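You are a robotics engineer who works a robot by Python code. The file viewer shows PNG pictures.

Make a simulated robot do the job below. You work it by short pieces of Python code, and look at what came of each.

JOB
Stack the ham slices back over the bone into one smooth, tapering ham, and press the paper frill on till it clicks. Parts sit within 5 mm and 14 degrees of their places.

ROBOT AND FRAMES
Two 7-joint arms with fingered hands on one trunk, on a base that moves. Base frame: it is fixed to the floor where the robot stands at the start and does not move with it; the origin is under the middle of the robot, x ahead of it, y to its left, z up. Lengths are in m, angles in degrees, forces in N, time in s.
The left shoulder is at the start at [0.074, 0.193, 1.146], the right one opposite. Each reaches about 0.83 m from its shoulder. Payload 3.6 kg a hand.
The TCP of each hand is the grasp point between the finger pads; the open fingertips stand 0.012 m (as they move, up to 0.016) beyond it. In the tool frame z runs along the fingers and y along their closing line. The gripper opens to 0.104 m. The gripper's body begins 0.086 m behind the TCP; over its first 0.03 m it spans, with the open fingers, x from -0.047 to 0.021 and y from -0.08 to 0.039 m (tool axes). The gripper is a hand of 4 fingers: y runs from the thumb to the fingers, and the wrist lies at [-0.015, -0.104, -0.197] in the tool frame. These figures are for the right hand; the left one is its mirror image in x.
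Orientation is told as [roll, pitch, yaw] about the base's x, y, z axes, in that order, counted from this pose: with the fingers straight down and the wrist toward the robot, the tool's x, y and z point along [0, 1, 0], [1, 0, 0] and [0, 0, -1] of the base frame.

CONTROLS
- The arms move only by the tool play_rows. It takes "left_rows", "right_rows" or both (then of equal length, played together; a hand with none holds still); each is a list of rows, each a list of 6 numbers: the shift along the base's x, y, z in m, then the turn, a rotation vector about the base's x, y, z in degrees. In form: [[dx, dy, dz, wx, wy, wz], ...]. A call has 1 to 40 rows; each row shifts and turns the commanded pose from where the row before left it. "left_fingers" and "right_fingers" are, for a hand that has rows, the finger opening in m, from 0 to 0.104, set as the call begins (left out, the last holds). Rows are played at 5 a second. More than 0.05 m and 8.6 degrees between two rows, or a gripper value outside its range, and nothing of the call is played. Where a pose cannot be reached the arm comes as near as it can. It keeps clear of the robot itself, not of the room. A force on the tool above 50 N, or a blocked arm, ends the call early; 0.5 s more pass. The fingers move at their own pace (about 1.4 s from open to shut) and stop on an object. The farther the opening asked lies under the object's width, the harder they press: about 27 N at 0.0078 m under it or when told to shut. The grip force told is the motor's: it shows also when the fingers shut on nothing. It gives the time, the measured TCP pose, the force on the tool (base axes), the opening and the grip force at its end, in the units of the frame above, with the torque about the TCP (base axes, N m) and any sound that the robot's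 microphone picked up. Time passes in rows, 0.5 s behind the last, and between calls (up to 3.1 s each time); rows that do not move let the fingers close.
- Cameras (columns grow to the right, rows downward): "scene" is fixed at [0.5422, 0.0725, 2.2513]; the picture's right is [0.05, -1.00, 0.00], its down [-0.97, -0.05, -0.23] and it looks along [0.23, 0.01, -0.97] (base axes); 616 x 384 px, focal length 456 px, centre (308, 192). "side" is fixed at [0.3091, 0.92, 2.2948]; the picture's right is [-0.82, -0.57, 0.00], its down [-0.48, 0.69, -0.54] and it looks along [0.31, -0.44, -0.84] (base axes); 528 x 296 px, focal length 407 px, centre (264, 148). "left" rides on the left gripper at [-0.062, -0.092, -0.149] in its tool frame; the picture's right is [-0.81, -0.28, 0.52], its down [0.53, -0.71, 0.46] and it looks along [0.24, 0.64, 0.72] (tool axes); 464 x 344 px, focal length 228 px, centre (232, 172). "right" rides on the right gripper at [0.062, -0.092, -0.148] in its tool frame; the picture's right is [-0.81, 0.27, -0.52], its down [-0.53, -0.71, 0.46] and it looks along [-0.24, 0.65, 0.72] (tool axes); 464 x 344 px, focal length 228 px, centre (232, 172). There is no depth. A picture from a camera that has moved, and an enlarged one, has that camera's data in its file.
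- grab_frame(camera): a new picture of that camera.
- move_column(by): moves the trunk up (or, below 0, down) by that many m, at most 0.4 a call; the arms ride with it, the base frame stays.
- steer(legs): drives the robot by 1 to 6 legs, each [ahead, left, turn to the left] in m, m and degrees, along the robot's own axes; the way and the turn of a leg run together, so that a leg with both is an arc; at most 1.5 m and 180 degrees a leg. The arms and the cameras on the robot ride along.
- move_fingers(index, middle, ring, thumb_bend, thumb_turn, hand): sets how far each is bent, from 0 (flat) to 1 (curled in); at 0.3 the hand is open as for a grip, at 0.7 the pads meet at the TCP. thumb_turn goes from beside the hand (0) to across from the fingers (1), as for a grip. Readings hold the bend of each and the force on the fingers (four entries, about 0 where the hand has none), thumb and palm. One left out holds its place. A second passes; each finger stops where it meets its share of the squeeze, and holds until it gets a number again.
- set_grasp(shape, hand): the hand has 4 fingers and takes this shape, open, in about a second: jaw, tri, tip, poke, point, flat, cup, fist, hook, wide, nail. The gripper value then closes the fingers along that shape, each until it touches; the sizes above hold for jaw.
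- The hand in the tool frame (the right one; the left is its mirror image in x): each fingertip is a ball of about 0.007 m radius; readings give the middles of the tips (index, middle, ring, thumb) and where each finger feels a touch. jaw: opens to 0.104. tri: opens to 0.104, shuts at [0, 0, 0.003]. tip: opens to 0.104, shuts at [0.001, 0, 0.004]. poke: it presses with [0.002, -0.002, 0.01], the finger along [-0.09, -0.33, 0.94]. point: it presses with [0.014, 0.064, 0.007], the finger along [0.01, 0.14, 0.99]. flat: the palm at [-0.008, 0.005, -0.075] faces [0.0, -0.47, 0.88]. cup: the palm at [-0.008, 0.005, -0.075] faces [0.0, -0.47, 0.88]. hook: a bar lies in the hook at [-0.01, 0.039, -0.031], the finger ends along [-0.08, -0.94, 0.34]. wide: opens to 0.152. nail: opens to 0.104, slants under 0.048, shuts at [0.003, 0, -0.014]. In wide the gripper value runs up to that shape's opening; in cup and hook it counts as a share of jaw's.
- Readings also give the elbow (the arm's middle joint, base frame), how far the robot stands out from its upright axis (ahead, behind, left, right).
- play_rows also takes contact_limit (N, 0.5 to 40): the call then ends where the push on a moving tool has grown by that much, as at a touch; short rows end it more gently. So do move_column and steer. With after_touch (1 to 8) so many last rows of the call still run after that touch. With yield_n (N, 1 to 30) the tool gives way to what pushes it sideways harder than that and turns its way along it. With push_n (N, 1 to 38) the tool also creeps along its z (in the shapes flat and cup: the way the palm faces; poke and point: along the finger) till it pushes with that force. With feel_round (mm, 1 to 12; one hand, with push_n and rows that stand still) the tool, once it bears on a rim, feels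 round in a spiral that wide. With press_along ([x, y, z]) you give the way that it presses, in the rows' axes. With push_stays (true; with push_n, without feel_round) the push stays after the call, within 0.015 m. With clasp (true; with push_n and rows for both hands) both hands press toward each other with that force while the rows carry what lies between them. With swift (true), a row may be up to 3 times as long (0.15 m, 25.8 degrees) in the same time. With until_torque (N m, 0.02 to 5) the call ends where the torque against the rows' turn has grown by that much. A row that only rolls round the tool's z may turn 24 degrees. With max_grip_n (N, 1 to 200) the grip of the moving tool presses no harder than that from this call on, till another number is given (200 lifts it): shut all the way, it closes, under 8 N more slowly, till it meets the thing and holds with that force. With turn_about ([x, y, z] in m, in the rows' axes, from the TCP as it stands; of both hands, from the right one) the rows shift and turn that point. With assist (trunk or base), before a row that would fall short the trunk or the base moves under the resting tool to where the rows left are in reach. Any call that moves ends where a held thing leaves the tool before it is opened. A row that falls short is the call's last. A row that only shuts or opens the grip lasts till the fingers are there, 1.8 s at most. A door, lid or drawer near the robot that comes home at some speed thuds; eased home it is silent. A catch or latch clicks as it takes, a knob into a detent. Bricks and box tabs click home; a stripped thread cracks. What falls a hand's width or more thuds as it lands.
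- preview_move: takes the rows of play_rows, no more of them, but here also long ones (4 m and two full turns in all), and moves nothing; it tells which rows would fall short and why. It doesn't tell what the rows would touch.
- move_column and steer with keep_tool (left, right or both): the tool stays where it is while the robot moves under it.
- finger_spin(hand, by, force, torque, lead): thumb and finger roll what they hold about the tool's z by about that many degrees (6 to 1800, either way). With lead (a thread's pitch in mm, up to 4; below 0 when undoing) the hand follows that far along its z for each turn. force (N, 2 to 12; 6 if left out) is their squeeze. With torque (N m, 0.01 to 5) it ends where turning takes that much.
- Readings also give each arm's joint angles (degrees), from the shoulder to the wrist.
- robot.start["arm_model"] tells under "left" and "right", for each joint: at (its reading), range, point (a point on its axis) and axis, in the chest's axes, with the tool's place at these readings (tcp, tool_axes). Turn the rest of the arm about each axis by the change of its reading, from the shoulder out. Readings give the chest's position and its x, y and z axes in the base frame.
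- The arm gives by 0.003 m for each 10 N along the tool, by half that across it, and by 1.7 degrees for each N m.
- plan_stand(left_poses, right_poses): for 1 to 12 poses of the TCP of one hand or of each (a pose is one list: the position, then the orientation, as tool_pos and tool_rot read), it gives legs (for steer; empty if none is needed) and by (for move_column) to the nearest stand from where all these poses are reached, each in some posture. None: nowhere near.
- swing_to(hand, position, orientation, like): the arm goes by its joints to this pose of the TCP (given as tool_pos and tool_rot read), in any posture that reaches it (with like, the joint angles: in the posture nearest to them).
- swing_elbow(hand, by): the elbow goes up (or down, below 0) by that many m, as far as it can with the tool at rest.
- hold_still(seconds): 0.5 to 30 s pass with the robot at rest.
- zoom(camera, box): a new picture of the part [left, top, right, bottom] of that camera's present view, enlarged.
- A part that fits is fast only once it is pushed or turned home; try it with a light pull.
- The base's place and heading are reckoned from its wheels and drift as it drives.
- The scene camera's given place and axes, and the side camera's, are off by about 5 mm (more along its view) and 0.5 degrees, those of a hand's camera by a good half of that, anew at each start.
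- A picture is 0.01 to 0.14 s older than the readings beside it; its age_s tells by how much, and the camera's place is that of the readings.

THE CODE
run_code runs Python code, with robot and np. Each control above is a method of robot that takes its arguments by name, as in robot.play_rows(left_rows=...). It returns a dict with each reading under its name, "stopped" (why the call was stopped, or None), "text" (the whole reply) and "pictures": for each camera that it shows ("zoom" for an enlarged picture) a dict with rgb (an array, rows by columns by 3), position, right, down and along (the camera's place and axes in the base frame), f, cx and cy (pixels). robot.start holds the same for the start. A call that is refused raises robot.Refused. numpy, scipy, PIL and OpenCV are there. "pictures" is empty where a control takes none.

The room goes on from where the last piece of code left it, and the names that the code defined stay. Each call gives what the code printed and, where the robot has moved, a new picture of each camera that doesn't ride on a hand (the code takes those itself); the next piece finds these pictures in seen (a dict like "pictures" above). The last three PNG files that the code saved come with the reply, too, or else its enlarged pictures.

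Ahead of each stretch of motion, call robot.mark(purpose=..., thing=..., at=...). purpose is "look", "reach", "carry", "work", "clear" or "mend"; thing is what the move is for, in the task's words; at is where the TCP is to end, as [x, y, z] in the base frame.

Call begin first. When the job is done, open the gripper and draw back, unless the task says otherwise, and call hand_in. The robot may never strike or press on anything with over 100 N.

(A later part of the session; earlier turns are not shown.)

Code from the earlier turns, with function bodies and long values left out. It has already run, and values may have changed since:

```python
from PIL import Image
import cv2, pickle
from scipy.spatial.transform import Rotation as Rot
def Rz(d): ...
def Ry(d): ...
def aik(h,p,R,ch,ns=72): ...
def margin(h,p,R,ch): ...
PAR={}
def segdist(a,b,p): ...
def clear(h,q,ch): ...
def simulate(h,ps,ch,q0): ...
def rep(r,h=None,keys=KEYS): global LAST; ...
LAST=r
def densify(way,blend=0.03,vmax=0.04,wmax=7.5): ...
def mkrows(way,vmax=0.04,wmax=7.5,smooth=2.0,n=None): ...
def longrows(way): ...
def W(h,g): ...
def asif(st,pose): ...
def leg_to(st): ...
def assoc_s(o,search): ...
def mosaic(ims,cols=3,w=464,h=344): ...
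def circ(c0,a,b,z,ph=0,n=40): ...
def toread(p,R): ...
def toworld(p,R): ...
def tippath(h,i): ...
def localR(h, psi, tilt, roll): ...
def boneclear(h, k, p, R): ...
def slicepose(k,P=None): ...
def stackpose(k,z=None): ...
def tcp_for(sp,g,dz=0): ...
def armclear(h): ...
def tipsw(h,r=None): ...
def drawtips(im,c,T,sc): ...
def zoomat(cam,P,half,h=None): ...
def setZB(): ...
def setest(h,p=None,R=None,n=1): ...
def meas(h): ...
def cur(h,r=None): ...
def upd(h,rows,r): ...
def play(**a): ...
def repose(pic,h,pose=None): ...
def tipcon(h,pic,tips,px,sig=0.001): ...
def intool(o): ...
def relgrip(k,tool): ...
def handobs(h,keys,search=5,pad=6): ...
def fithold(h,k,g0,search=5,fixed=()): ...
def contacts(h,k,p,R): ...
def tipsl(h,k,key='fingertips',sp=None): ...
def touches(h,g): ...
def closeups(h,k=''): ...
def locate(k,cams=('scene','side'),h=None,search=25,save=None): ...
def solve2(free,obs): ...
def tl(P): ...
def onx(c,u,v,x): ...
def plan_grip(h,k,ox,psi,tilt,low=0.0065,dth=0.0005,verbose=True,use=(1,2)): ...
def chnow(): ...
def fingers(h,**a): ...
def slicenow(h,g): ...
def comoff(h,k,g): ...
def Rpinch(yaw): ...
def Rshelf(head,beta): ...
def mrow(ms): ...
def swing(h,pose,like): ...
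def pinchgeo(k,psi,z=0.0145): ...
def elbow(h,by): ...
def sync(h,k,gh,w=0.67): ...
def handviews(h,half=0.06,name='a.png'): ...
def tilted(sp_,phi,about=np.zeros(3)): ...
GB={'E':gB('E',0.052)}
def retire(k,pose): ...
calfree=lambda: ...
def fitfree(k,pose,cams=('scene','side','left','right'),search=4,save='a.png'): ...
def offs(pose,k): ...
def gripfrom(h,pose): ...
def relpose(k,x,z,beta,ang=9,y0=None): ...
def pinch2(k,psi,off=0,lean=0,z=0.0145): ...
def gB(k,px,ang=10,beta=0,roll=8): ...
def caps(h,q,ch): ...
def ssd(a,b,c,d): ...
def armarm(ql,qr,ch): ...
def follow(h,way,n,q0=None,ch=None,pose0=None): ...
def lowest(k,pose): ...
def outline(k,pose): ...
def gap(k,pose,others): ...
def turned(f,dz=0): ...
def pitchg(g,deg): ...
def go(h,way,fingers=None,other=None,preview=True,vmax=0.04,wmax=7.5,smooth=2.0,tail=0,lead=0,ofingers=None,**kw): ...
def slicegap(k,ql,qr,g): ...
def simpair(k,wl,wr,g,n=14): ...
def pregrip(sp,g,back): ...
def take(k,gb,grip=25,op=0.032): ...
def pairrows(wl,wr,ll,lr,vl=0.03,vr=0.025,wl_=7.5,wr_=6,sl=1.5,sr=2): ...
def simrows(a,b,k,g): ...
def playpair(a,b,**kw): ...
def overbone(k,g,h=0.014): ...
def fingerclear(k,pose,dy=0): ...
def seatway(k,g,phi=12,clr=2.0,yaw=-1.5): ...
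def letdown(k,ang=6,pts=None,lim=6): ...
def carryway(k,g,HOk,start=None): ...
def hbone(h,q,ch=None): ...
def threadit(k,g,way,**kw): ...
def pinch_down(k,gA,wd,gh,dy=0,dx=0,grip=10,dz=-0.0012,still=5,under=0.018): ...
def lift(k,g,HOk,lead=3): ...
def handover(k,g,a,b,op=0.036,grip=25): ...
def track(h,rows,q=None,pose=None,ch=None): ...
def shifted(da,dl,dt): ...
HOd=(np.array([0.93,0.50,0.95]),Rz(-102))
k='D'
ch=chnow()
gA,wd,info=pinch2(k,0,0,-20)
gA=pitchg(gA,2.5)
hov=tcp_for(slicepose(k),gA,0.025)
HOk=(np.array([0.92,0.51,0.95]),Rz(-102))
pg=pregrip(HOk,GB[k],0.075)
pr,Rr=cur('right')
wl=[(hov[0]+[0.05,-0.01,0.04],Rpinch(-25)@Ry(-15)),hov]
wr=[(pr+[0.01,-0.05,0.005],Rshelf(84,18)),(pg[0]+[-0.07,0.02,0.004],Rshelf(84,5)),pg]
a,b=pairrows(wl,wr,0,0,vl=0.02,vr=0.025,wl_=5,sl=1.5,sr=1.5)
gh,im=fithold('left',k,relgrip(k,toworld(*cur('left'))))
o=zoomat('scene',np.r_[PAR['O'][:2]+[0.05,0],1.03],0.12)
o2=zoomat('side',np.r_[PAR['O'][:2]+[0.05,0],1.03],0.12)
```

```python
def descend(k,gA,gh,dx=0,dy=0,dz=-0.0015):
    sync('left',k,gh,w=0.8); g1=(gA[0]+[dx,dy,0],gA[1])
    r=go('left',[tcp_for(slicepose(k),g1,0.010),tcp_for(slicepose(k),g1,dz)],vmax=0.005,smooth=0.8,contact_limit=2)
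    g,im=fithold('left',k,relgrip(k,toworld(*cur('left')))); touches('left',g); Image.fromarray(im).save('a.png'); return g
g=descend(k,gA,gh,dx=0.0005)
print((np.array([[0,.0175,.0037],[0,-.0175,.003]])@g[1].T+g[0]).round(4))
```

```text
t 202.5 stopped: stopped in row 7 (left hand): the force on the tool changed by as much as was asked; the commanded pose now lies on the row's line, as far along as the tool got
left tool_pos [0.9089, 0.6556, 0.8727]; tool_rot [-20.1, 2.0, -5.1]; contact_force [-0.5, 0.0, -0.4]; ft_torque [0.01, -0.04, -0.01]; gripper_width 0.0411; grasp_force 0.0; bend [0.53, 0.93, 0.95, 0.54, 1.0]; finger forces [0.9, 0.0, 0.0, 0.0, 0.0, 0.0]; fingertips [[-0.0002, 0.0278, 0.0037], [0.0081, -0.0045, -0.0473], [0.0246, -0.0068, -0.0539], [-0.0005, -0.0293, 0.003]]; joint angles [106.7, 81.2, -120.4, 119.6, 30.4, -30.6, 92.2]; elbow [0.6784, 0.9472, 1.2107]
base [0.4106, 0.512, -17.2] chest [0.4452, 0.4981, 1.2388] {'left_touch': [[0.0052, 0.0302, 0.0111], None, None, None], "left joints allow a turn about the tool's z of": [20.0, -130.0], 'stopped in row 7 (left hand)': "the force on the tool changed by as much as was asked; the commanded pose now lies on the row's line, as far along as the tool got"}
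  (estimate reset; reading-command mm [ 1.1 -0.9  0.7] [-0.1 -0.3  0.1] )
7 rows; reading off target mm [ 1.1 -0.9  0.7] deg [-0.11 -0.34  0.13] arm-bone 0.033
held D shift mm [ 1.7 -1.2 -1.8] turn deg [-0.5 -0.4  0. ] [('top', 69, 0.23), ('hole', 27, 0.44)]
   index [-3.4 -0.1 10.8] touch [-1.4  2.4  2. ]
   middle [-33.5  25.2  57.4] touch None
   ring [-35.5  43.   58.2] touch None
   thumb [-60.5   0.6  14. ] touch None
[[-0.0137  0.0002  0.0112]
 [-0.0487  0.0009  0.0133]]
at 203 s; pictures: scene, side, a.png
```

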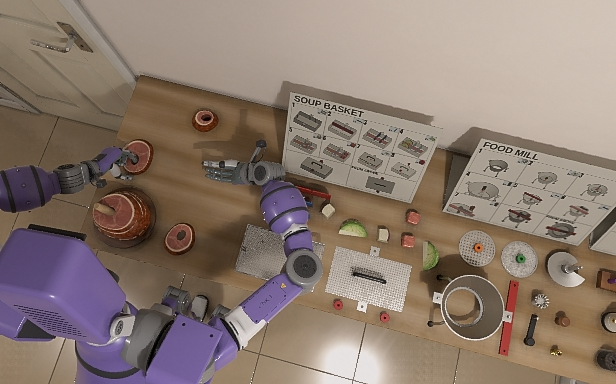

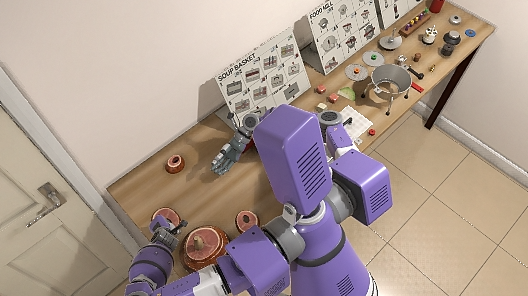

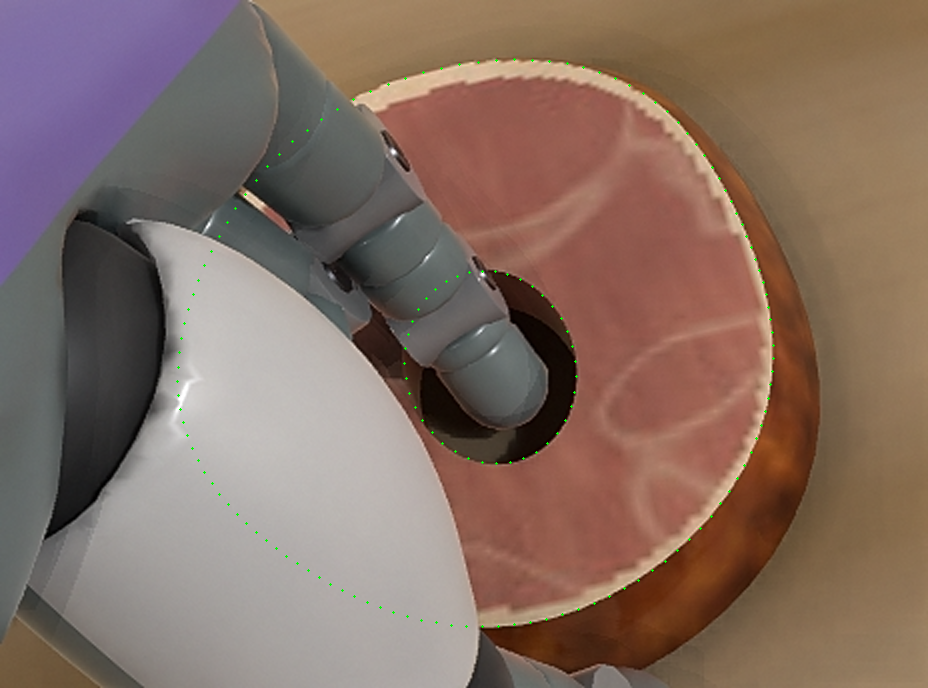

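```python
r=play(left_rows=[[0]*6]*11,left_fingers=0.008,max_grip_n=7)
g,im=fithold('left',k,g); touches('left',g); Image.fromarray(im).save('a.png')
```

```text
t 205.3 stopped: None
left tool_pos [0.9089, 0.6555, 0.8724]; tool_rot [-20.2, 2.1, -5.2]; contact_force [0.6, 0.2, 0.4]; ft_torque [0.04, 0.02, -0.02]; gripper_width 0.0231; grasp_force 3.2; bend [0.61, 0.97, 0.99, 0.6, 1.0]; finger forces [3.2, 0.0, 0.0, 0.0, 2.6, 0.0]; fingertips [[-0.0001, 0.0168, 0.0034], [0.0075, -0.005, -0.0527], [0.0254, -0.0054, -0.0622], [0.0, -0.0206, 0.0032]]; joint angles [106.7, 81.1, -120.4, 119.5, 30.6, -30.6, 92.2]; elbow [0.6736, 0.9492, 1.2101]
base [0.4106, 0.512, -17.2] chest [0.4454, 0.4982, 1.2389] {'left_mean force': [0.05, 0.17, 0.3], 'left_touch': [[-0.0011, 0.0121, 0.0049], None, None, [0.0013, -0.0142, 0.0057]], 'right_mean force': [-0.1, 0.14, 0.09], "left joints allow a turn about the tool's z of": [20.0, -130.0]}
held D shift mm [0.  0.2 0.3] turn deg [ 0.4 -0.1 -0.7] [('top', 63, 0.16), ('hole', 24, 0.42)]
   index [-14.4  -0.   11.3] touch [-19.2  -1.5  10.4]
   middle [-33.9  26.4  62.3] touch None
   ring [-34.2  46.4  65.1] touch None
   thumb [-51.8   0.2  13.1] touch [-45.5   0.6  10. ]
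at 205 s; pictures: scene, side, a.png
```

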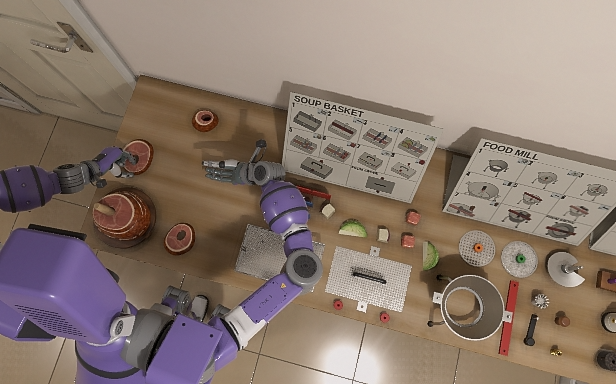

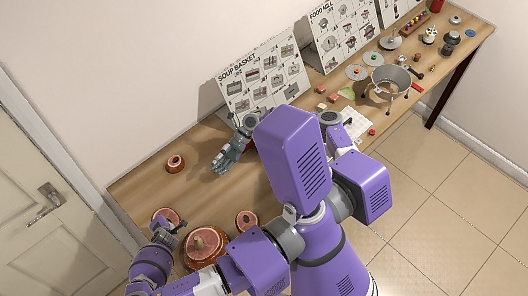

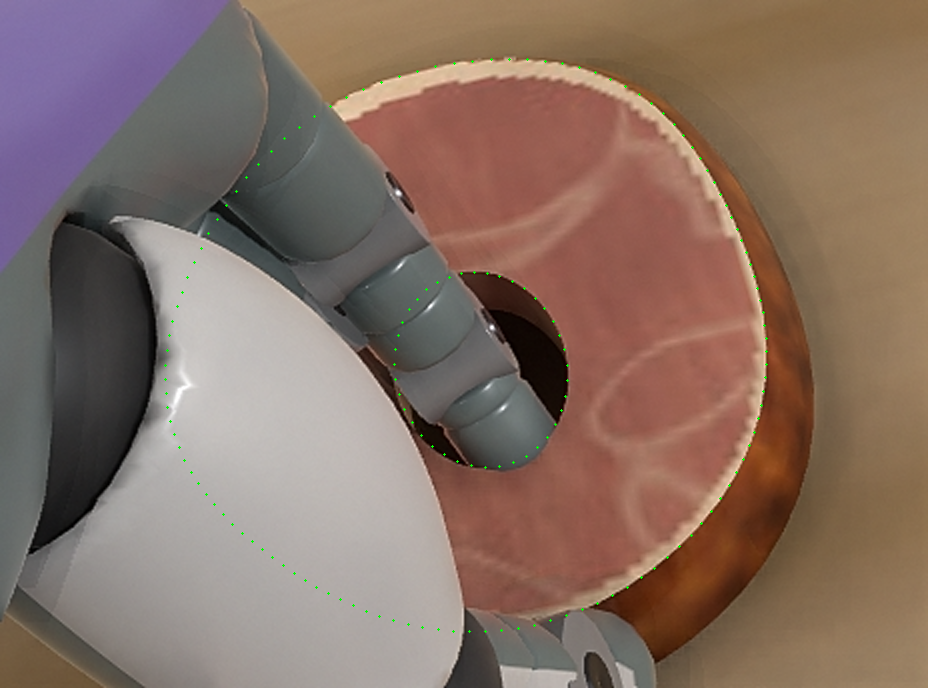

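```python
r=robot.hold_still(seconds=1.0); rep(r,'left')
g,im=fithold('left',k,g); touches('left',g); Image.fromarray(im).save('a.png')
```

```text
t 206.3 stopped: None
left tool_pos [0.9089, 0.6555, 0.8724]; tool_rot [-20.2, 2.1, -5.2]; contact_force [-0.1, -0.3, -0.2]; ft_torque [-0.02, 0.06, 0.0]; gripper_width 0.0231; grasp_force 3.2; bend [0.61, 0.97, 0.99, 0.6, 1.0]; finger forces [3.1, 0.0, 0.0, 0.0, 2.7, 0.0]; fingertips [[-0.0001, 0.0168, 0.0034], [0.0075, -0.005, -0.0527], [0.0254, -0.0054, -0.0622], [0.0, -0.0206, 0.0032]]; joint angles [106.7, 81.1, -120.4, 119.5, 30.6, -30.6, 92.2]; elbow [0.6736, 0.9492, 1.2101]
base [0.4106, 0.512, -17.2] chest [0.4454, 0.4982, 1.2389] {'left_mean force': [0.4, 0.1, 0.2], 'left_touch': [[-0.0007, 0.0125, 0.0036], None, None, [0.0012, -0.0142, 0.0064]], 'right_mean force': [-0.01, 0.09, 0.09]}
held D shift mm [ 0.1  0.  -0.1] turn deg [ 0.2  0.  -0.2] [('top', 64, 0.24), ('hole', 24, 0.43)]
   index [-14.5  -0.1  11.4] touch [-18.8  -0.7  11.6]
   middle [-34.2  26.4  62.3] touch None
   ring [-34.5  46.5  65.1] touch None
   thumb [-51.9   0.   13.2] touch [-45.6   0.1   9.5]
at 206 s; pictures: scene, side, a.png
```

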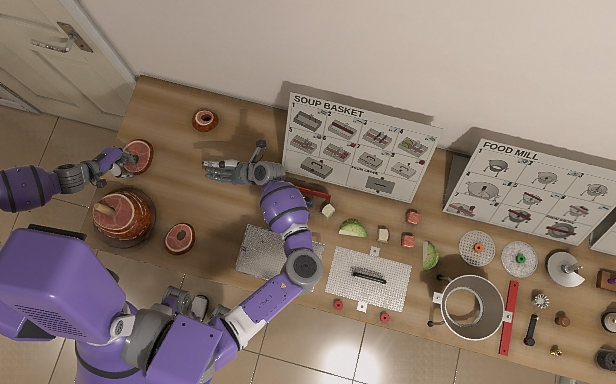

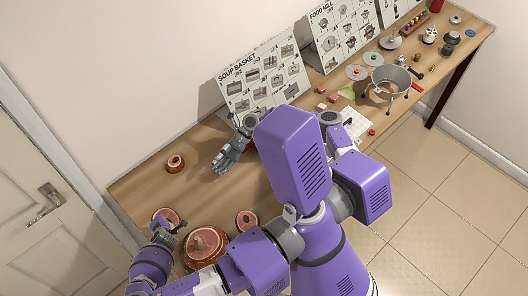

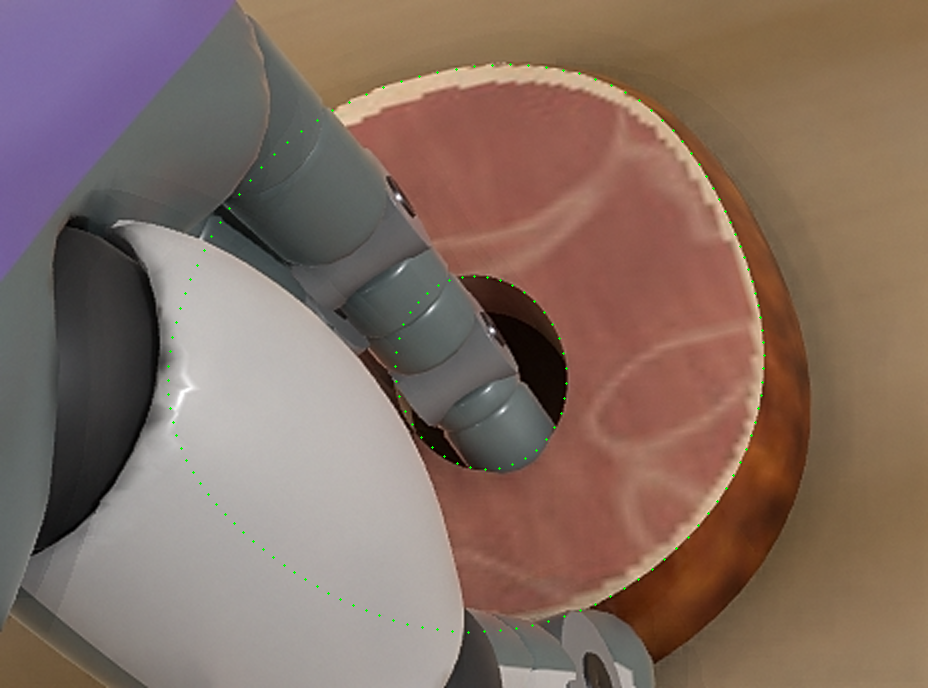

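```python
r=play(left_rows=[[0]*6]*4,left_fingers=0.0,max_grip_n=7.5)
g,im=fithold('left',k,g); touches('left',g); Image.fromarray(im).save('a.png')
```

```text
t 207.3 stopped: None
left tool_pos [0.9089, 0.6555, 0.8724]; tool_rot [-20.2, 2.1, -5.2]; contact_force [-1.0, -0.8, 0.1]; ft_torque [-0.03, 0.02, -0.02]; gripper_width 0.0231; grasp_force 3.5; bend [0.61, 0.97, 0.99, 0.6, 1.0]; finger forces [3.2, 0.0, 0.0, 0.0, 2.7, 0.0]; fingertips [[-0.0001, 0.0168, 0.0034], [0.0075, -0.005, -0.0527], [0.0254, -0.0054, -0.0622], [0.0, -0.0206, 0.0032]]; joint angles [106.7, 81.1, -120.4, 119.5, 30.6, -30.6, 92.2]; elbow [0.6736, 0.9492, 1.2101]
base [0.4106, 0.512, -17.2] chest [0.4454, 0.4982, 1.2389] {'left_mean force': [-0.13, -0.09, 0.04], 'left_touch': [[-0.0009, 0.012, 0.0034], None, None, [0.0015, -0.0137, 0.0058]], 'right_mean force': [-0.1, -0.04, 0.0], "left joints allow a turn about the tool's z of": [20.0, -130.0]}
held D shift mm [-0. -0.  0.] turn deg [-0.   0.   0.1] [('top', 64, 0.2), ('hole', 24, 0.43)]
   index [-14.5  -0.   11.4] touch [-19.3  -0.8  11.9]
   middle [-34.1  26.5  62.3] touch None
   ring [-34.4  46.6  65.1] touch None
   thumb [-51.8   0.1  13.1] touch [-45.1   0.7   9.9]
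at 207 s; pictures: scene, side, a.png
```

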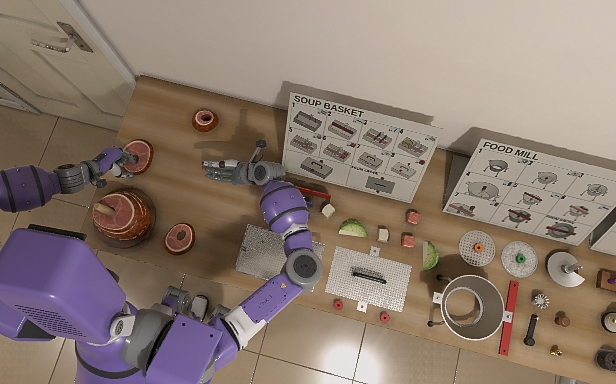

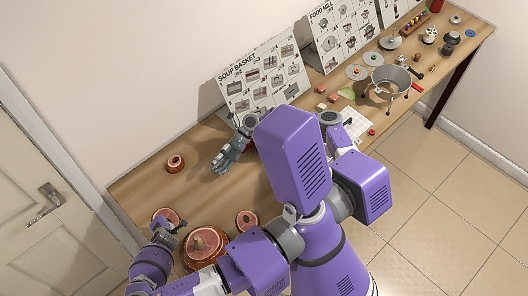

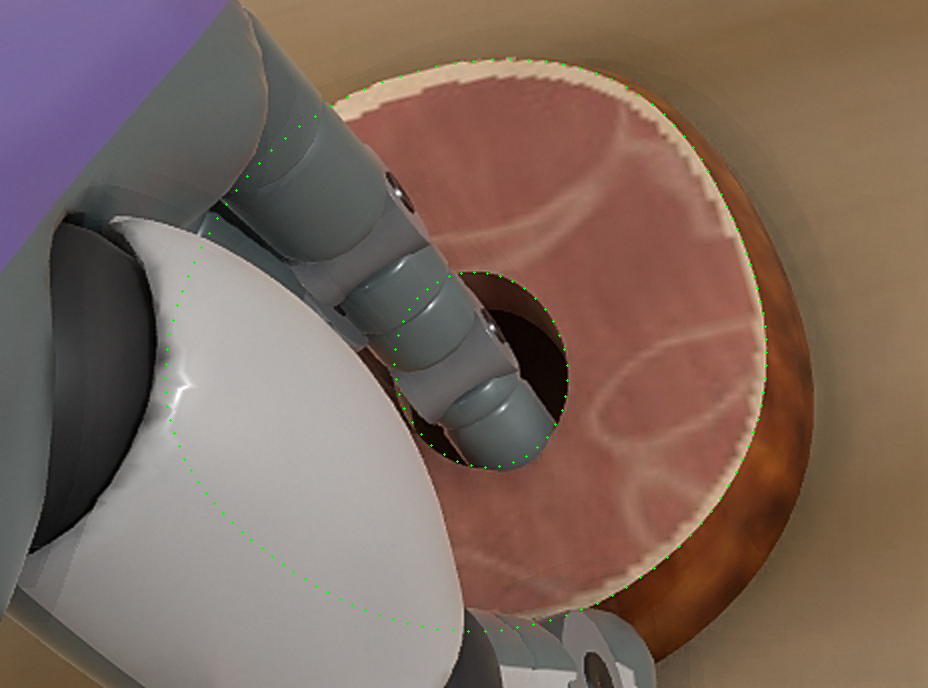

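```python
r=play(left_rows=[[0]*6]*4,left_fingers=0.0,max_grip_n=12)
g,im=fithold('left',k,g); touches('left',g); Image.fromarray(im).save('a.png'); print(r['text'])
```

```text
t 208.6 stopped: None
left tool_pos [0.9088, 0.6556, 0.8728]; tool_rot [-20.1, 2.1, -5.3]; contact_force [0.0, 0.4, 1.3]; ft_torque [0.02, 0.04, -0.01]; gripper_width 0.0199; grasp_force 6.4; bend [0.62, 1.0, 1.0, 0.62, 1.0]; finger forces [5.2, 0.2, 0.0, 0.0, 5.6, 0.1]; fingertips [[-0.0001, 0.0168, 0.0034], [0.0079, -0.0022, -0.0572], [0.0248, -0.0043, -0.0655], [0.0, -0.0189, 0.0031]]; joint angles [106.8, 81.2, -120.4, 119.5, 30.8, -30.6, 92.0]; elbow [0.6796, 0.9464, 1.2097]
base [0.4106, 0.512, -17.2] chest [0.4453, 0.4982, 1.2389] {'left_mean force': [-0.01, 0.21, 0.59], 'left_touch': [[-0.0009, 0.0117, 0.005], None, None, [0.0012, -0.0147, 0.006]], 'right_mean force': [-0.06, -0.23, -0.11], "left joints allow a turn about the tool's z of": [20.0, -130.0]}
held D shift mm [ 0.2 -0.2 -0.5] turn deg [-0.2 -0.1  0.2] [('top', 61, 0.15), ('hole', 22, 0.19)]
   index [-14.6   0.2  11.9] touch [-19.8  -1.1  10.9]
   middle [-31.   28.5  66.9] touch None
   ring [-32.9  47.2  69. ] touch None
   thumb [-50.3   0.5  13.8] touch [-46.2   0.6  10.4]
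time: 208.6
left_tool_pos: [0.9088, 0.6556, 0.8728]
left_tool_rot: [-20.1, 2.1, -5.3]
left_contact_force: [0.0, 0.4, 1.3]
left_mean force: [-0.01, 0.21, 0.59]
left_ft_torque: [0.02, 0.04, -0.01]
left_gripper_width: 0.0199
left_grasp_force: 6.4
left_shape: tip
left_bend: [0.62, 1.0, 1.0, 0.62, 1.0]
left_finger forces: [5.2, 0.2, 0.0, 0.0, 5.6, 0.1]
left_fingertips: [[-0.0001, 0.0168, 0.0034], [0.0079, -0.0022, -0.0572], [0.0248, -0.0043, -0.0655], [0.0, -0.0189, 0.0031]]
left_touch: [[-0.0009, 0.0117, 0.005], -, -, [0.0012, -0.0147, 0.006]]
left_joint angles: [106.8, 81.2, -120.4, 119.5, 30.8, -30.6, 92.0]
left_elbow: [0.6796, 0.9464, 1.2097]
right_tool_pos: [0.9122, 0.3981, 0.9542]
right_tool_rot: [90.2, 84.2, -5.1]
right_contact_force: [0.4, -0.6, 0.5]
right_mean force: [-0.06, -0.23, -0.11]
right_ft_torque: [0.02, -0.04, 0.01]
right_gripper_width: 0.0337
right_grasp_force: 0.0
right_shape: jaw
right_bend: [0.56, 0.56, 0.56, 0.57, 1.0]
right_finger forces: [0.0, 0.1, 0.0, 0.1, 0.1, 0.0]
right_fingertips: [[0.0061, 0.0253, 0.0043], [-0.0104, 0.0252, 0.0042], [-0.028, 0.0251, 0.0004], [0.0002, -0.0255, 0.0028]]
right_joint angles: [86.4, 32.6, -81.1, 77.3, -58.4, 54.6, -81.4]
right_elbow: [0.6042, 0.0979, 1.1145]
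left joints allow a turn about the tool's z of: [20.0, -130.0]
trunk travel left (down, up): [-0.459, 0.077]
robot x, y, heading: [0.4106, 0.512, -17.2]
stands out: [0.614, 0.26, 0.566, 0.408]
chest position: [0.4453, 0.4982, 1.2389]
chest axes: [[0.886, -0.2733, -0.3747], [0.2948, 0.9556, 0.0], [0.358, -0.1104, 0.9271]]
at 209 s; pictures: scene, side, a.png
```

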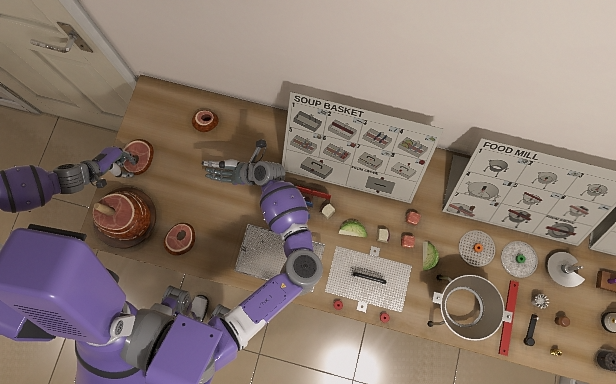

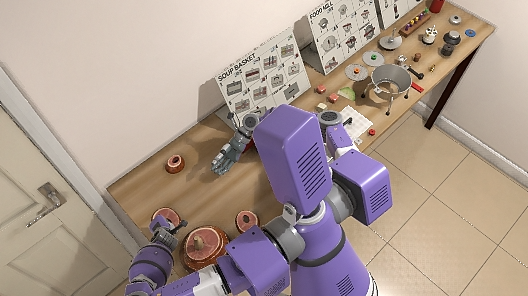

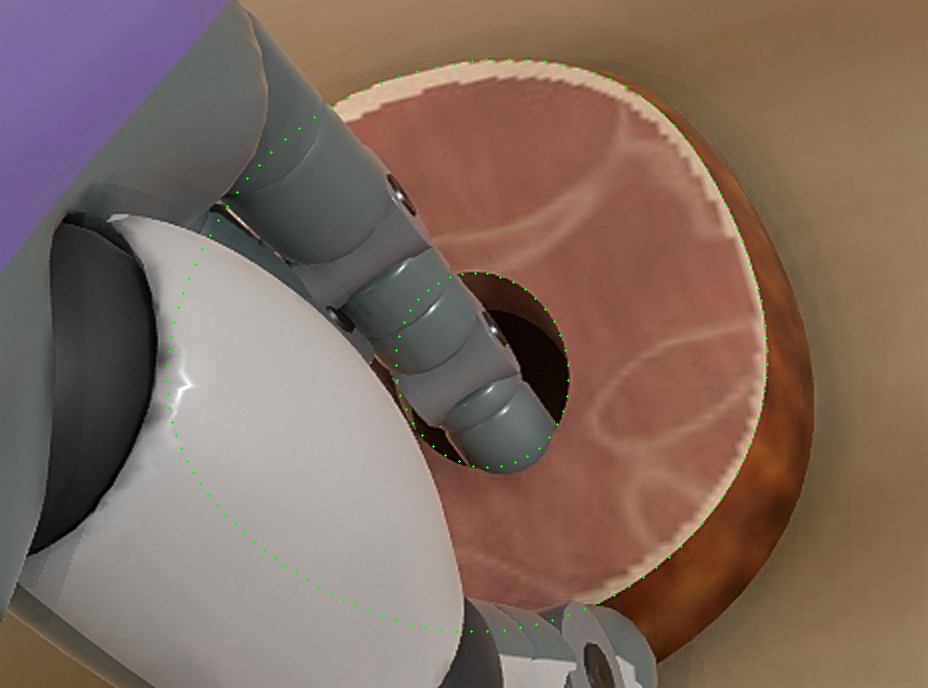

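```python
robot.mark(purpose='carry',thing='ham slice D (fifth)',at=[float(x) for x in tcp_for(HOk,g)[0]])
r=play(left_rows=[[0,0,z,0,0,0] for z in(.001,.002,.003,.003,.003)])
gh2,im=fithold('left',k,g,search=8); touches('left',gh2); print(lowest(k,slicenow('left',gh2))); Image.fromarray(im).save('b.png')
```

```text
t 210.1 stopped: None
left tool_pos [0.9091, 0.6562, 0.8857]; tool_rot [-20.1, 2.2, -5.3]; contact_force [-0.5, -0.7, -0.4]; ft_torque [0.03, 0.0, 0.02]; gripper_width 0.0204; grasp_force 12.0; bend [0.62, 1.0, 1.0, 0.62, 1.0]; finger forces [8.6, 0.0, 0.0, 0.1, 7.6, 0.0]; fingertips [[-0.0005, 0.0157, 0.0042], [0.0079, -0.0022, -0.0572], [0.0248, -0.0043, -0.0655], [0.0, -0.0189, 0.0031]]; joint angles [108.5, 82.5, -119.9, 120.8, 34.7, -31.8, 88.3]; elbow [0.6706, 0.9519, 1.2097]
base [0.4106, 0.512, -17.2] chest [0.4455, 0.4981, 1.2389] {'left_touch': [[-0.0004, 0.0118, 0.0046], None, None, [0.0009, -0.0143, 0.0051]], "left joints allow a turn about the tool's z of": [20.0, -130.0]}
held D shift mm [-0.1 -0.5 -0.1] turn deg [-0.7 -0.5 -0.9] [('top', 62, 0.2), ('hole', 24, 0.29)]
   index [-15.5  -0.4  11.5] touch [-19.5  -0.5  11.3]
   middle [-30.8  27.7  67.6] touch None
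   ring [-33.   46.3  69.9] touch None
   thumb [-50.1   0.1  14.3] touch [-45.6   0.3  11.8]
(np.float64(8.9), array([-0.037,  0.027]))
at 210 s; pictures: scene, side, b.png
```

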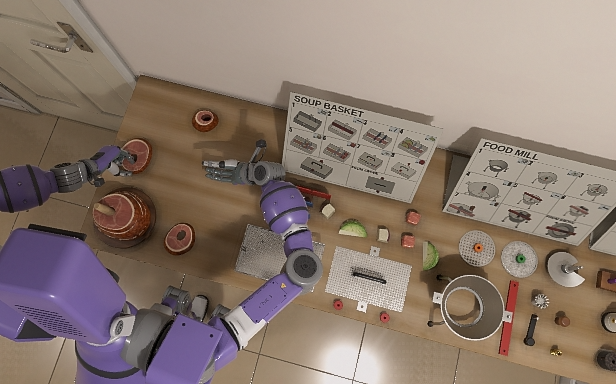

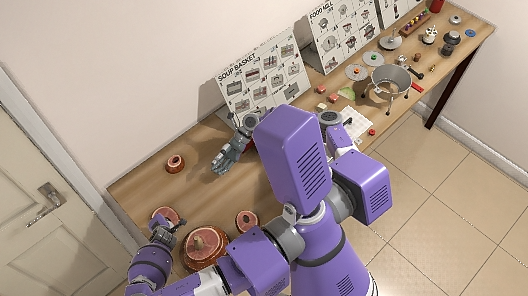

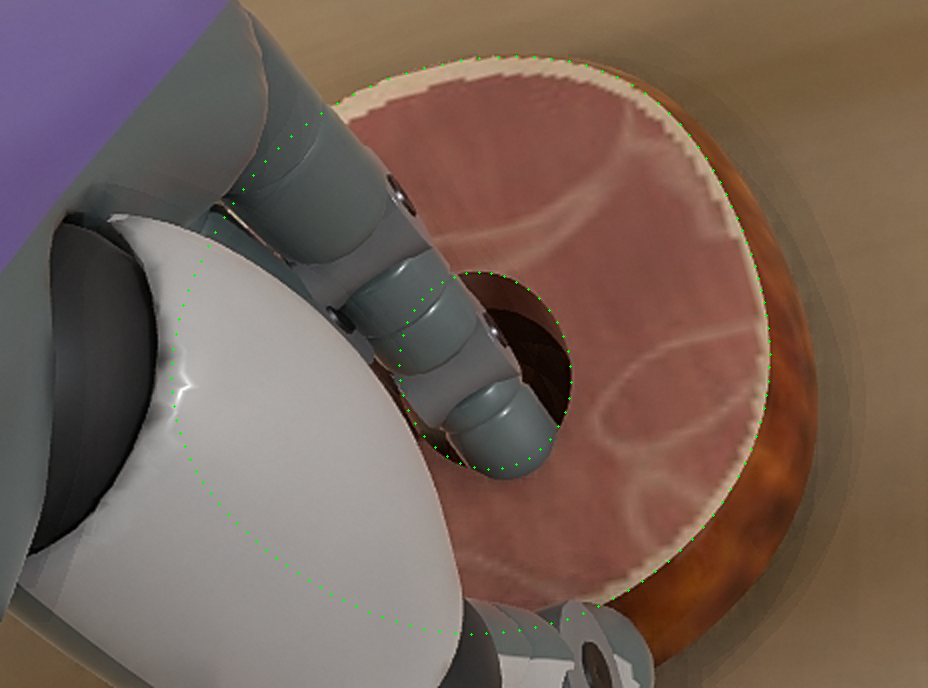

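```python
sp=slicenow('left',gh2); ch=chnow()
wl=[tcp_for((np.array([0.95,0.615,0.895]),Rz(-22)),gh2),tcp_for((np.array([0.94,0.555,0.925]),Rz(-68)),gh2),tcp_for(HOk,gh2)]
gp=tcp_for(HOk,GB[k]); n=len(mkrows([cur('left')]+wl,0.02,6.5,2.5))
a,b=pairrows(wl,[gp],0,n-2,vl=0.02,vr=0.024,wl_=6.5,sl=2.5,sr=1.2)
ok=True
for (ql,ml,pl,Rl),(qr,mr,pr_,Rr_) in zip(track('left',a),track('right',b)):
    print(ql.round(),round(ml),armarm(ql,qr,ch)[0],hbone('left',ql),slicegap(k,ql,qr,gh2),(pr_-pl).round(3)); ok&=ml>5 and hbone('left',ql)[0]>0.025 and armarm(ql,qr,ch)[0]>0.012
def handover(k,g,a,b,grip=25,**kw):
    r=playpair(a,b,**kw)
    if r is None or r['stopped']: return None
    ga,im=fithold('left',k,g,search=6); touches('left',ga)
    sp=slicenow('left',ga); t=toworld(*cur('right')); gb0=(sp[1].T@(t[0]-sp[0]),sp[1].T@t[1]); gb,im2=fithold('right',k,gb0)
    Image.fromarray(np.hstack([cv2.resize(i,(900,670)) for i in(im,im2)])).save('b.png')
    e=GB[k][0]-gb[0]; er=np.degrees(Rot.from_matrix(GB[k][1]@gb[1].T).as_rotvec()); print('to correct mm',(e*1000).round(1),er.round(1))
    if np.linalg.norm(e)>0.009 or np.linalg.norm(er)>16: print('TOO FAR OFF'); return None
    p,R=cur('right'); Rs=R@gb[1].T; rows=mkrows([(p,R),(p+Rs@e,Rs@GB[k][1])],smooth=0.5,n=2)
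    r=play(right_rows=rows+[[0]*6]*6,right_fingers=0.0,max_grip_n=grip)
    g2,im=fithold('right',k,GB[k],search=6); touches('right',g2); Image.fromarray(im).save('a.png'); return g2
if ok: gR=handover(k,gh2,a,b,max_grip_n=9.5)
```

```text
[ 107.   82. -118.  120.   36.  -31.   86.] 24 0.221 (0.033, 'cam') ((0.199, 'fing'), 0.141, np.float64(0.87)) [ 0.002 -0.256  0.068]
[ 113.   81. -123.  119.   42.  -29.   79.] 24 0.216 (0.039, 'cam') ((0.191, 'fing'), 0.144, np.float64(0.876)) [-0.001 -0.251  0.062]
[ 120.   80. -128.  117.   54.  -27.   65.] 19 0.206 (0.049, 'cam') ((0.177, 'fing'), 0.15, np.float64(0.886)) [-0.006 -0.243  0.052]
[ 123.   78. -129.  114.   68.  -26.   49.] 18 0.198 (0.058, 'cam') ((0.164, 'fing'), 0.154, np.float64(0.894)) [-0.01  -0.236  0.044]
[ 123.   76. -128.  112.   81.  -26.   33.] 19 0.19 (0.065, 'cam') ((0.151, 'fing'), 0.157, np.float64(0.9)) [-0.012 -0.229  0.039]
[ 122.   75. -126.  109.   94.  -27.   17.] 21 0.184 (0.071, 'cam') ((0.139, 'fing'), 0.159, np.float64(0.904)) [-0.013 -0.223  0.035]
[ 121.   73. -124.  106.  105.  -29.    3.] 23 0.177 (0.078, 'cam') ((0.127, 'fing'), 0.16, np.float64(0.908)) [-0.014 -0.217  0.03 ]
[ 120.   71. -122.  103.  114.  -33.   -9.] 25 0.17 (0.085, 'cam') ((0.116, 'fing'), 0.162, np.float64(0.912)) [-0.015 -0.211  0.026]
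[ 119.   68. -120.   99.  120.  -37.  -19.] 27 0.163 (0.093, 'cam') ((0.105, 'fing'), 0.164, np.float64(0.916)) [-0.016 -0.205  0.022]
[ 118.   66. -118.   96.  125.  -41.  -27.] 29 0.156 (0.102, 'cam') ((0.095, 'fing'), 0.166, np.float64(0.92)) [-0.017 -0.2    0.018]
[ 117.   63. -116.   93.  129.  -45.  -34.] 31 0.147 (0.111, 'cam') ((0.084, 'fing'), 0.167, np.float64(0.924)) [-0.018 -0.193  0.014]
[ 116.   60. -115.   89.  132.  -50.  -40.] 32 0.137 (0.121, 'cam') ((0.073, 'fing'), 0.169, np.float64(0.929)) [-0.018 -0.186  0.01 ]
[ 116.   57. -114.   86.  134.  -55.  -45.] 30 0.127 (0.131, 'cam') ((0.062, 'fing'), 0.17, np.float64(0.933)) [-0.018 -0.178  0.005]
[ 116.   54. -113.   83.  135.  -59.  -50.] 29 0.116 (0.14, 'cam') ((0.051, 'fing'), 0.172, np.float64(0.938)) [-0.018 -0.17   0.001]
[ 115.   51. -111.   80.  136.  -64.  -54.] 28 0.106 (0.151, 'cam') ((0.042, 'fing'), 0.174, np.float64(0.942)) [-0.018 -0.162 -0.004]
[ 115.   48. -110.   77.  137.  -68.  -58.] 27 0.096 (0.156, 'fore') ((0.033, 'fing'), 0.176, np.float64(0.947)) [-0.017 -0.154 -0.008]
[ 115.   46. -110.   75.  137.  -71.  -61.] 27 0.083 (0.152, 'upper') ((0.021, 'fing'), 0.177, np.float64(0.949)) [-0.017 -0.142 -0.011]
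[ 115.   45. -110.   74.  137.  -72.  -62.] 27 0.062 (0.151, 'upper') ((-0.001, 'fing'), 0.177, np.float64(0.95)) [-0.015 -0.121 -0.012]
[ 115.   45. -110.   74.  137.  -72.  -62.] 27 0.043 (0.151, 'upper') ((-0.021, 'fing'), 0.177, np.float64(0.95)) [-0.013 -0.1   -0.011]
[ 115.   45. -110.   74.  137.  -72.  -62.] 27 0.024 (0.151, 'upper') ((-0.035, 'fing'), 0.177, np.float64(0.95)) [-0.011 -0.08  -0.011]
[ 115.   45. -110.   74.  137.  -72.  -62.] 27 0.017 (0.151, 'upper') ((-0.036, 'fing'), 0.177, np.float64(0.95)) [-0.01  -0.073 -0.011]
t 214.8 stopped: None
left tool_pos [0.93, 0.5469, 0.9662]; tool_rot [-19.3, 3.3, -100.8]; contact_force [0.8, 0.3, -1.1]; ft_torque [0.07, -0.01, -0.01]; gripper_width 0.0206; grasp_force 9.6; bend [0.62, 1.0, 1.0, 0.62, 1.0]; finger forces [8.5, 0.0, 0.0, 0.0, 7.3, 0.1]; fingertips [[-0.0005, 0.0157, 0.0042], [0.0079, -0.0022, -0.0572], [0.0248, -0.0043, -0.0655], [0.0002, -0.0182, 0.0029]]; joint angles [109.7, 46.0, -101.5, 74.0, 131.4, -74.3, -58.9]; elbow [0.8071, 0.8059, 1.2214]
right tool_pos [0.9194, 0.473, 0.9555]; tool_rot [90.2, 84.3, -5.1]; contact_force [0.0, 0.4, 0.0]; ft_torque [-0.03, -0.04, -0.02]; gripper_width 0.0337; grasp_force 0.1; bend [0.56, 0.56, 0.56, 0.57, 1.0]; finger forces [0.1, 0.1, 0.0, 0.0, 0.1, 0.0]; fingertips [[0.0061, 0.0253, 0.0043], [-0.0104, 0.0252, 0.0042], [-0.028, 0.0251, 0.0004], [0.0002, -0.0255, 0.0028]]; joint angles [87.3, 24.8, -83.9, 78.4, -63.5, 48.2, -72.8]; elbow [0.6325, 0.131, 1.1109]
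base [0.4106, 0.512, -17.2] chest [0.4451, 0.5004, 1.2381] {'left_touch': [[-0.0001, 0.0114, 0.0037], None, None, [0.0013, -0.0129, 0.0045]], "left joints allow a turn about the tool's z of": [50.0, -220.0], "right joints allow a turn about the tool's z of": [50.0, -60.0]}
arm-bone 0.153
held D shift mm [ 0.1 -0.2 -0.3] turn deg [ 0.1  0.2 -1. ] [('top', 56, 0.23), ('hole', 16, 0.25)]
   index [-15.7  -0.4  11.7] touch [-19.9  -0.   12.3]
   middle [-31.5  27.5  67.7] touch None
   ring [-34.1  46.1  70. ] touch None
   thumb [-49.5  -0.3  14.5] touch [-44.3   0.3  12.3]
held D shift mm [-2.9  1.   2.3] turn deg [-0.7  0.3 -0. ] [('top', 47, 0.23), ('hole', 7, 0.15)]
to correct mm [-2.9  0.1  1.5] [-0.5  0.5 -1.1]
t 216.9 stopped: None
right tool_pos [0.9204, 0.4755, 0.9565]; tool_rot [95.2, 84.4, -1.2]; contact_force [-0.1, -0.4, 0.0]; ft_torque [-0.01, 0.01, -0.01]; gripper_width 0.0032; grasp_force 25.4; bend [0.68, 0.7, 0.71, 0.67, 1.0]; finger forces [17.7, 4.5, 4.3, 0.0, 25.0, 0.1]; fingertips [[0.0084, 0.0094, 0.005], [-0.011, 0.0062, 0.0032], [-0.0289, 0.0045, 0.0018], [0.0021, -0.013, 0.0025]]; joint angles [87.2, 24.8, -84.1, 79.2, -63.9, 46.9, -71.4]; elbow [0.6337, 0.1292, 1.1117]
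base [0.4106, 0.512, -17.2] chest [0.4451, 0.5004, 1.2381] {'left_mean force': [0.27, 0.31, -0.77], 'left_touch': [[-0.0007, 0.0108, 0.0044], None, None, [0.0013, -0.0143, 0.0048]], 'right_mean force': [0.09, -0.14, -0.06], 'right_touch': [[0.0092, 0.0042, 0.004], [-0.0104, 0.0017, 0.0033], [-0.0269, -0.0002, 0.001], [0.0008, -0.0076, 0.0033]], "right joints allow a turn about the tool's z of": [50.0, -60.0]}
held D shift mm [-0.4 -0.3  0.6] turn deg [-1.2 -1.7  1.6] [('top', 69, 0.24), ('hole', 16, 0.2)]
   index [37.3 14.3 -4.8] touch [38.4 14.5  0.4]
   middle [40.6 -5.2 -4.2] touch [40.6 -5.1  0.4]
   ring [ 43.4 -23.   -4.8] touch [ 44.2 -21.5   0.1]
   thumb [41.1  5.4 16.5] touch [40.2  4.8 11. ]
at 217 s; pictures: scene, side, b.png, a.png
```

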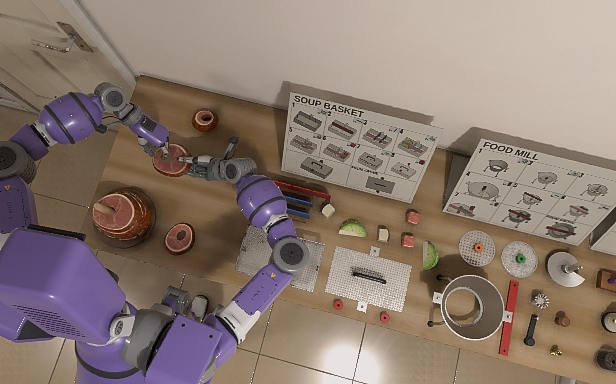

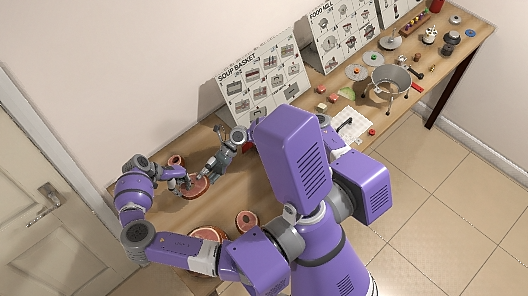

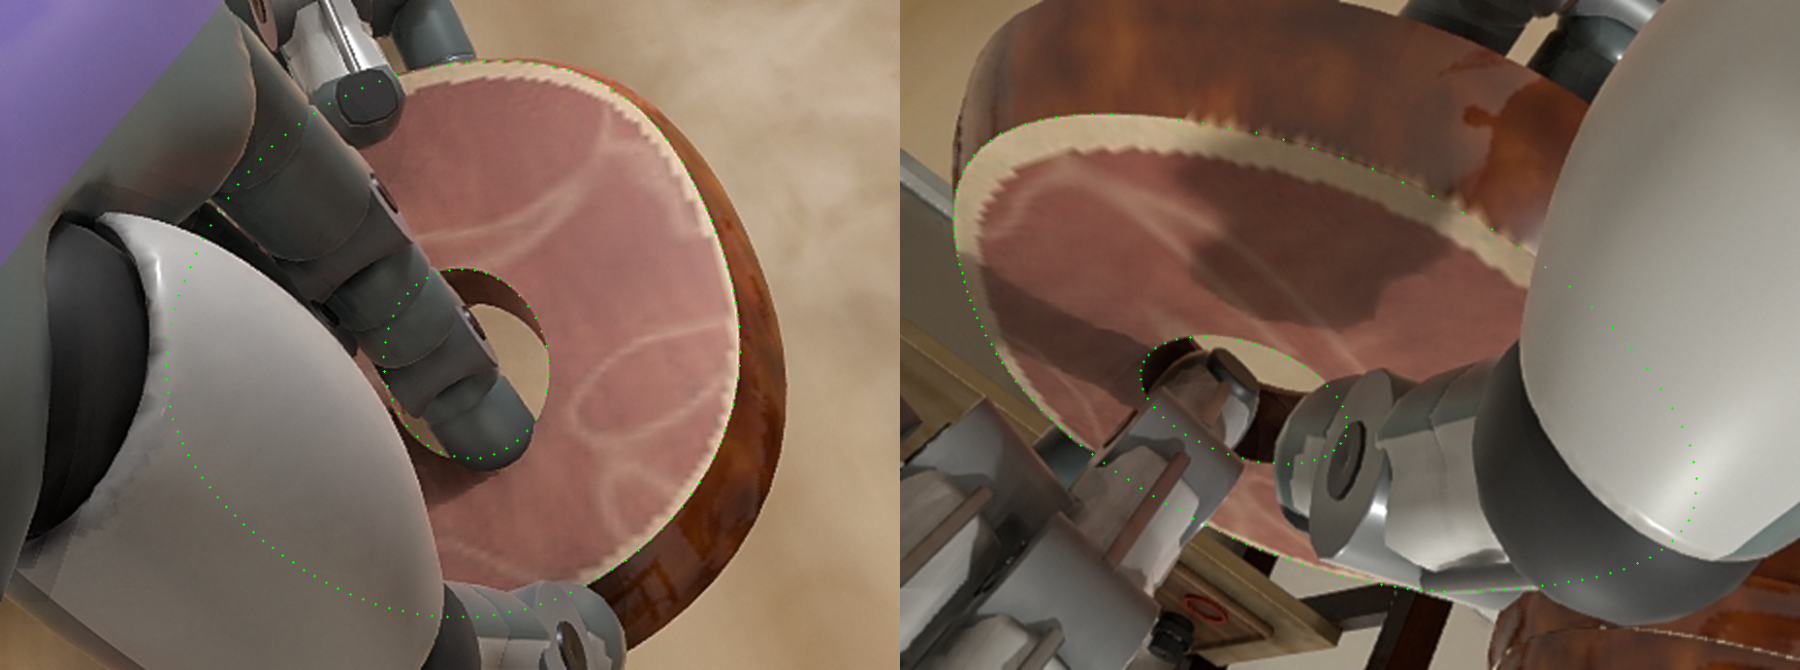

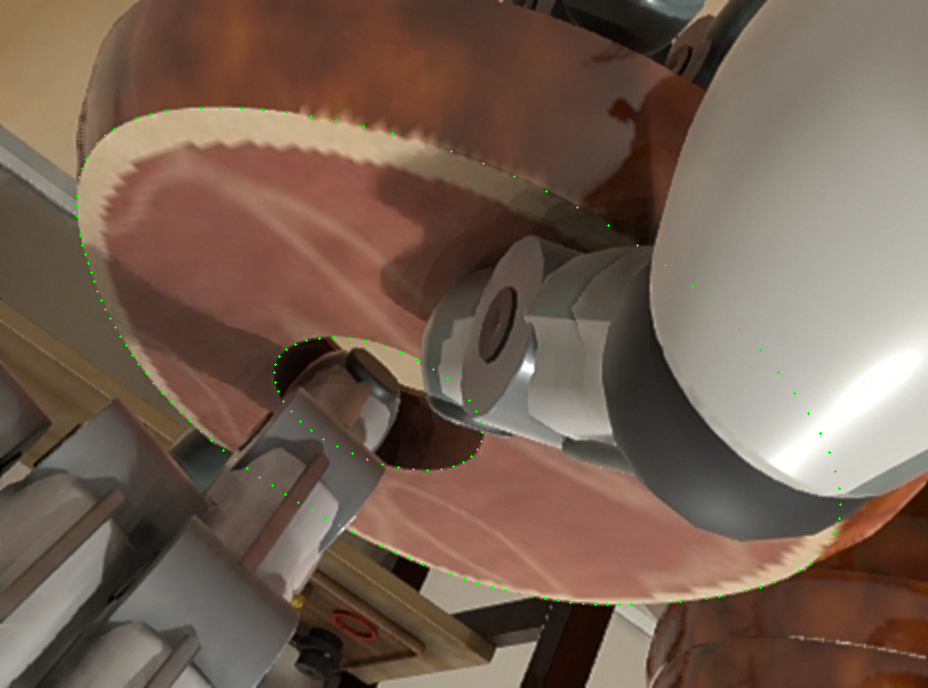

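```python
ch=chnow()
for ln in(-10,0,12,24,35):
    g_=pitchg(pinch2('G',0,0,ln)[0],3); Q,el,mg=aik('left',*tcp_for(slicepose('G'),g_),ch,ns=36)
    for sg in(-1,1):
        print(ln,[(q.round().astype(int).tolist(),float(round(e[2],2)),round(m),hbone('left',q)) for q,e,m in zip(Q,el,mg) if q[1]<100 and q[2]<0 and q[5]*sg>0 and 1.1<e[2]<1.36 and m>0][::2])
```

```text
-10 [([90, 16, -94, 98, 97, -104, -106], 1.11, 11, (0.025, 'upper')), ([105, 13, -111, 98, 109, -89, -109], 1.18, 26, (0.088, 'upper')), ([117, 6, -127, 98, 123, -75, -116], 1.24, 20, (0.141, 'upper')), ([128, -4, -141, 98, 139, -63, -127], 1.29, 6, (0.169, 'fing'))]
-10 [([90, 16, -94, 98, -83, 104, 74], 1.11, 11, (0.025, 'upper')), ([105, 13, -111, 98, -71, 89, 71], 1.18, 26, (0.088, 'upper')), ([117, 6, -127, 98, -57, 75, 64], 1.24, 20, (0.141, 'upper')), ([128, -4, -141, 98, -41, 63, 53], 1.29, 6, (0.169, 'fing'))]
0 [([91, 22, -93, 101, 100, -97, -114], 1.12, 18, (0.031, 'fore')), ([106, 19, -112, 101, 112, -82, -118], 1.19, 33, (0.089, 'fore')), ([119, 12, -129, 101, 126, -68, -126], 1.25, 18, (0.137, 'fore')), ([130, 1, -144, 101, 144, -57, -139], 1.3, 3, (0.161, 'fing'))]
0 [([91, 22, -93, 101, -80, 97, 66], 1.12, 18, (0.031, 'fore')), ([106, 19, -112, 101, -68, 82, 62], 1.19, 33, (0.089, 'fore')), ([119, 12, -129, 101, -54, 68, 54], 1.25, 18, (0.136, 'fore')), ([130, 1, -144, 101, -36, 57, 41], 1.3, 3, (0.161, 'fing'))]
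12 [([89, 29, -90, 103, 103, -92, -124], 1.12, 23, (0.025, 'fore')), ([106, 26, -111, 103, 115, -76, -130], 1.19, 36, (0.077, 'fore')), ([120, 18, -130, 103, 130, -63, -139], 1.25, 17, (0.118, 'fore')), ([130, 7, -146, 103, 150, -52, -154], 1.3, 1, (0.146, 'fing'))]
12 [([89, 29, -90, 103, -77, 92, 56], 1.12, 23, (0.025, 'fore')), ([106, 26, -111, 103, -65, 76, 50], 1.19, 36, (0.077, 'fore')), ([120, 18, -130, 103, -50, 63, 41], 1.25, 17, (0.118, 'fore')), ([130, 7, -146, 103, -30, 52, 26], 1.3, 1, (0.146, 'fing'))]
24 [([84, 35, -85, 102, 106, -89, -136], 1.11, 26, (0.013, 'fore')), ([102, 33, -109, 102, 119, -74, -142], 1.18, 30, (0.058, 'fore')), ([117, 25, -129, 102, 135, -61, -153], 1.24, 18, (0.095, 'fore')), ([128, 14, -146, 102, 156, -52, -169], 1.29, 1, (0.121, 'fore'))]
24 [([84, 35, -85, 102, -74, 89, 44], 1.11, 26, (0.013, 'fore')), ([102, 33, -109, 102, -61, 74, 38], 1.18, 38, (0.058, 'fore')), ([117, 25, -129, 102, -45, 61, 27], 1.24, 18, (0.095, 'fore')), ([128, 14, -146, 102, -24, 52, 11], 1.29, 1, (0.12, 'fore'))]
35 [([88, 39, -92, 100, 116, -81, -150], 1.12, 22, (0.021, 'fore')), ([105, 35, -116, 100, 131, -68, -159], 1.19, 13, (0.057, 'fore'))]
35 [([88, 39, -92, 100, -64, 81, 30], 1.12, 34, (0.021, 'fore')), ([105, 35, -116, 100, -49, 68, 21], 1.19, 31, (0.057, 'fore')), ([119, 26, -137, 100, -31, 57, 7], 1.25, 10, (0.086, 'fore'))]
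at 217 s; pictures: none, as the robot has not moved
```

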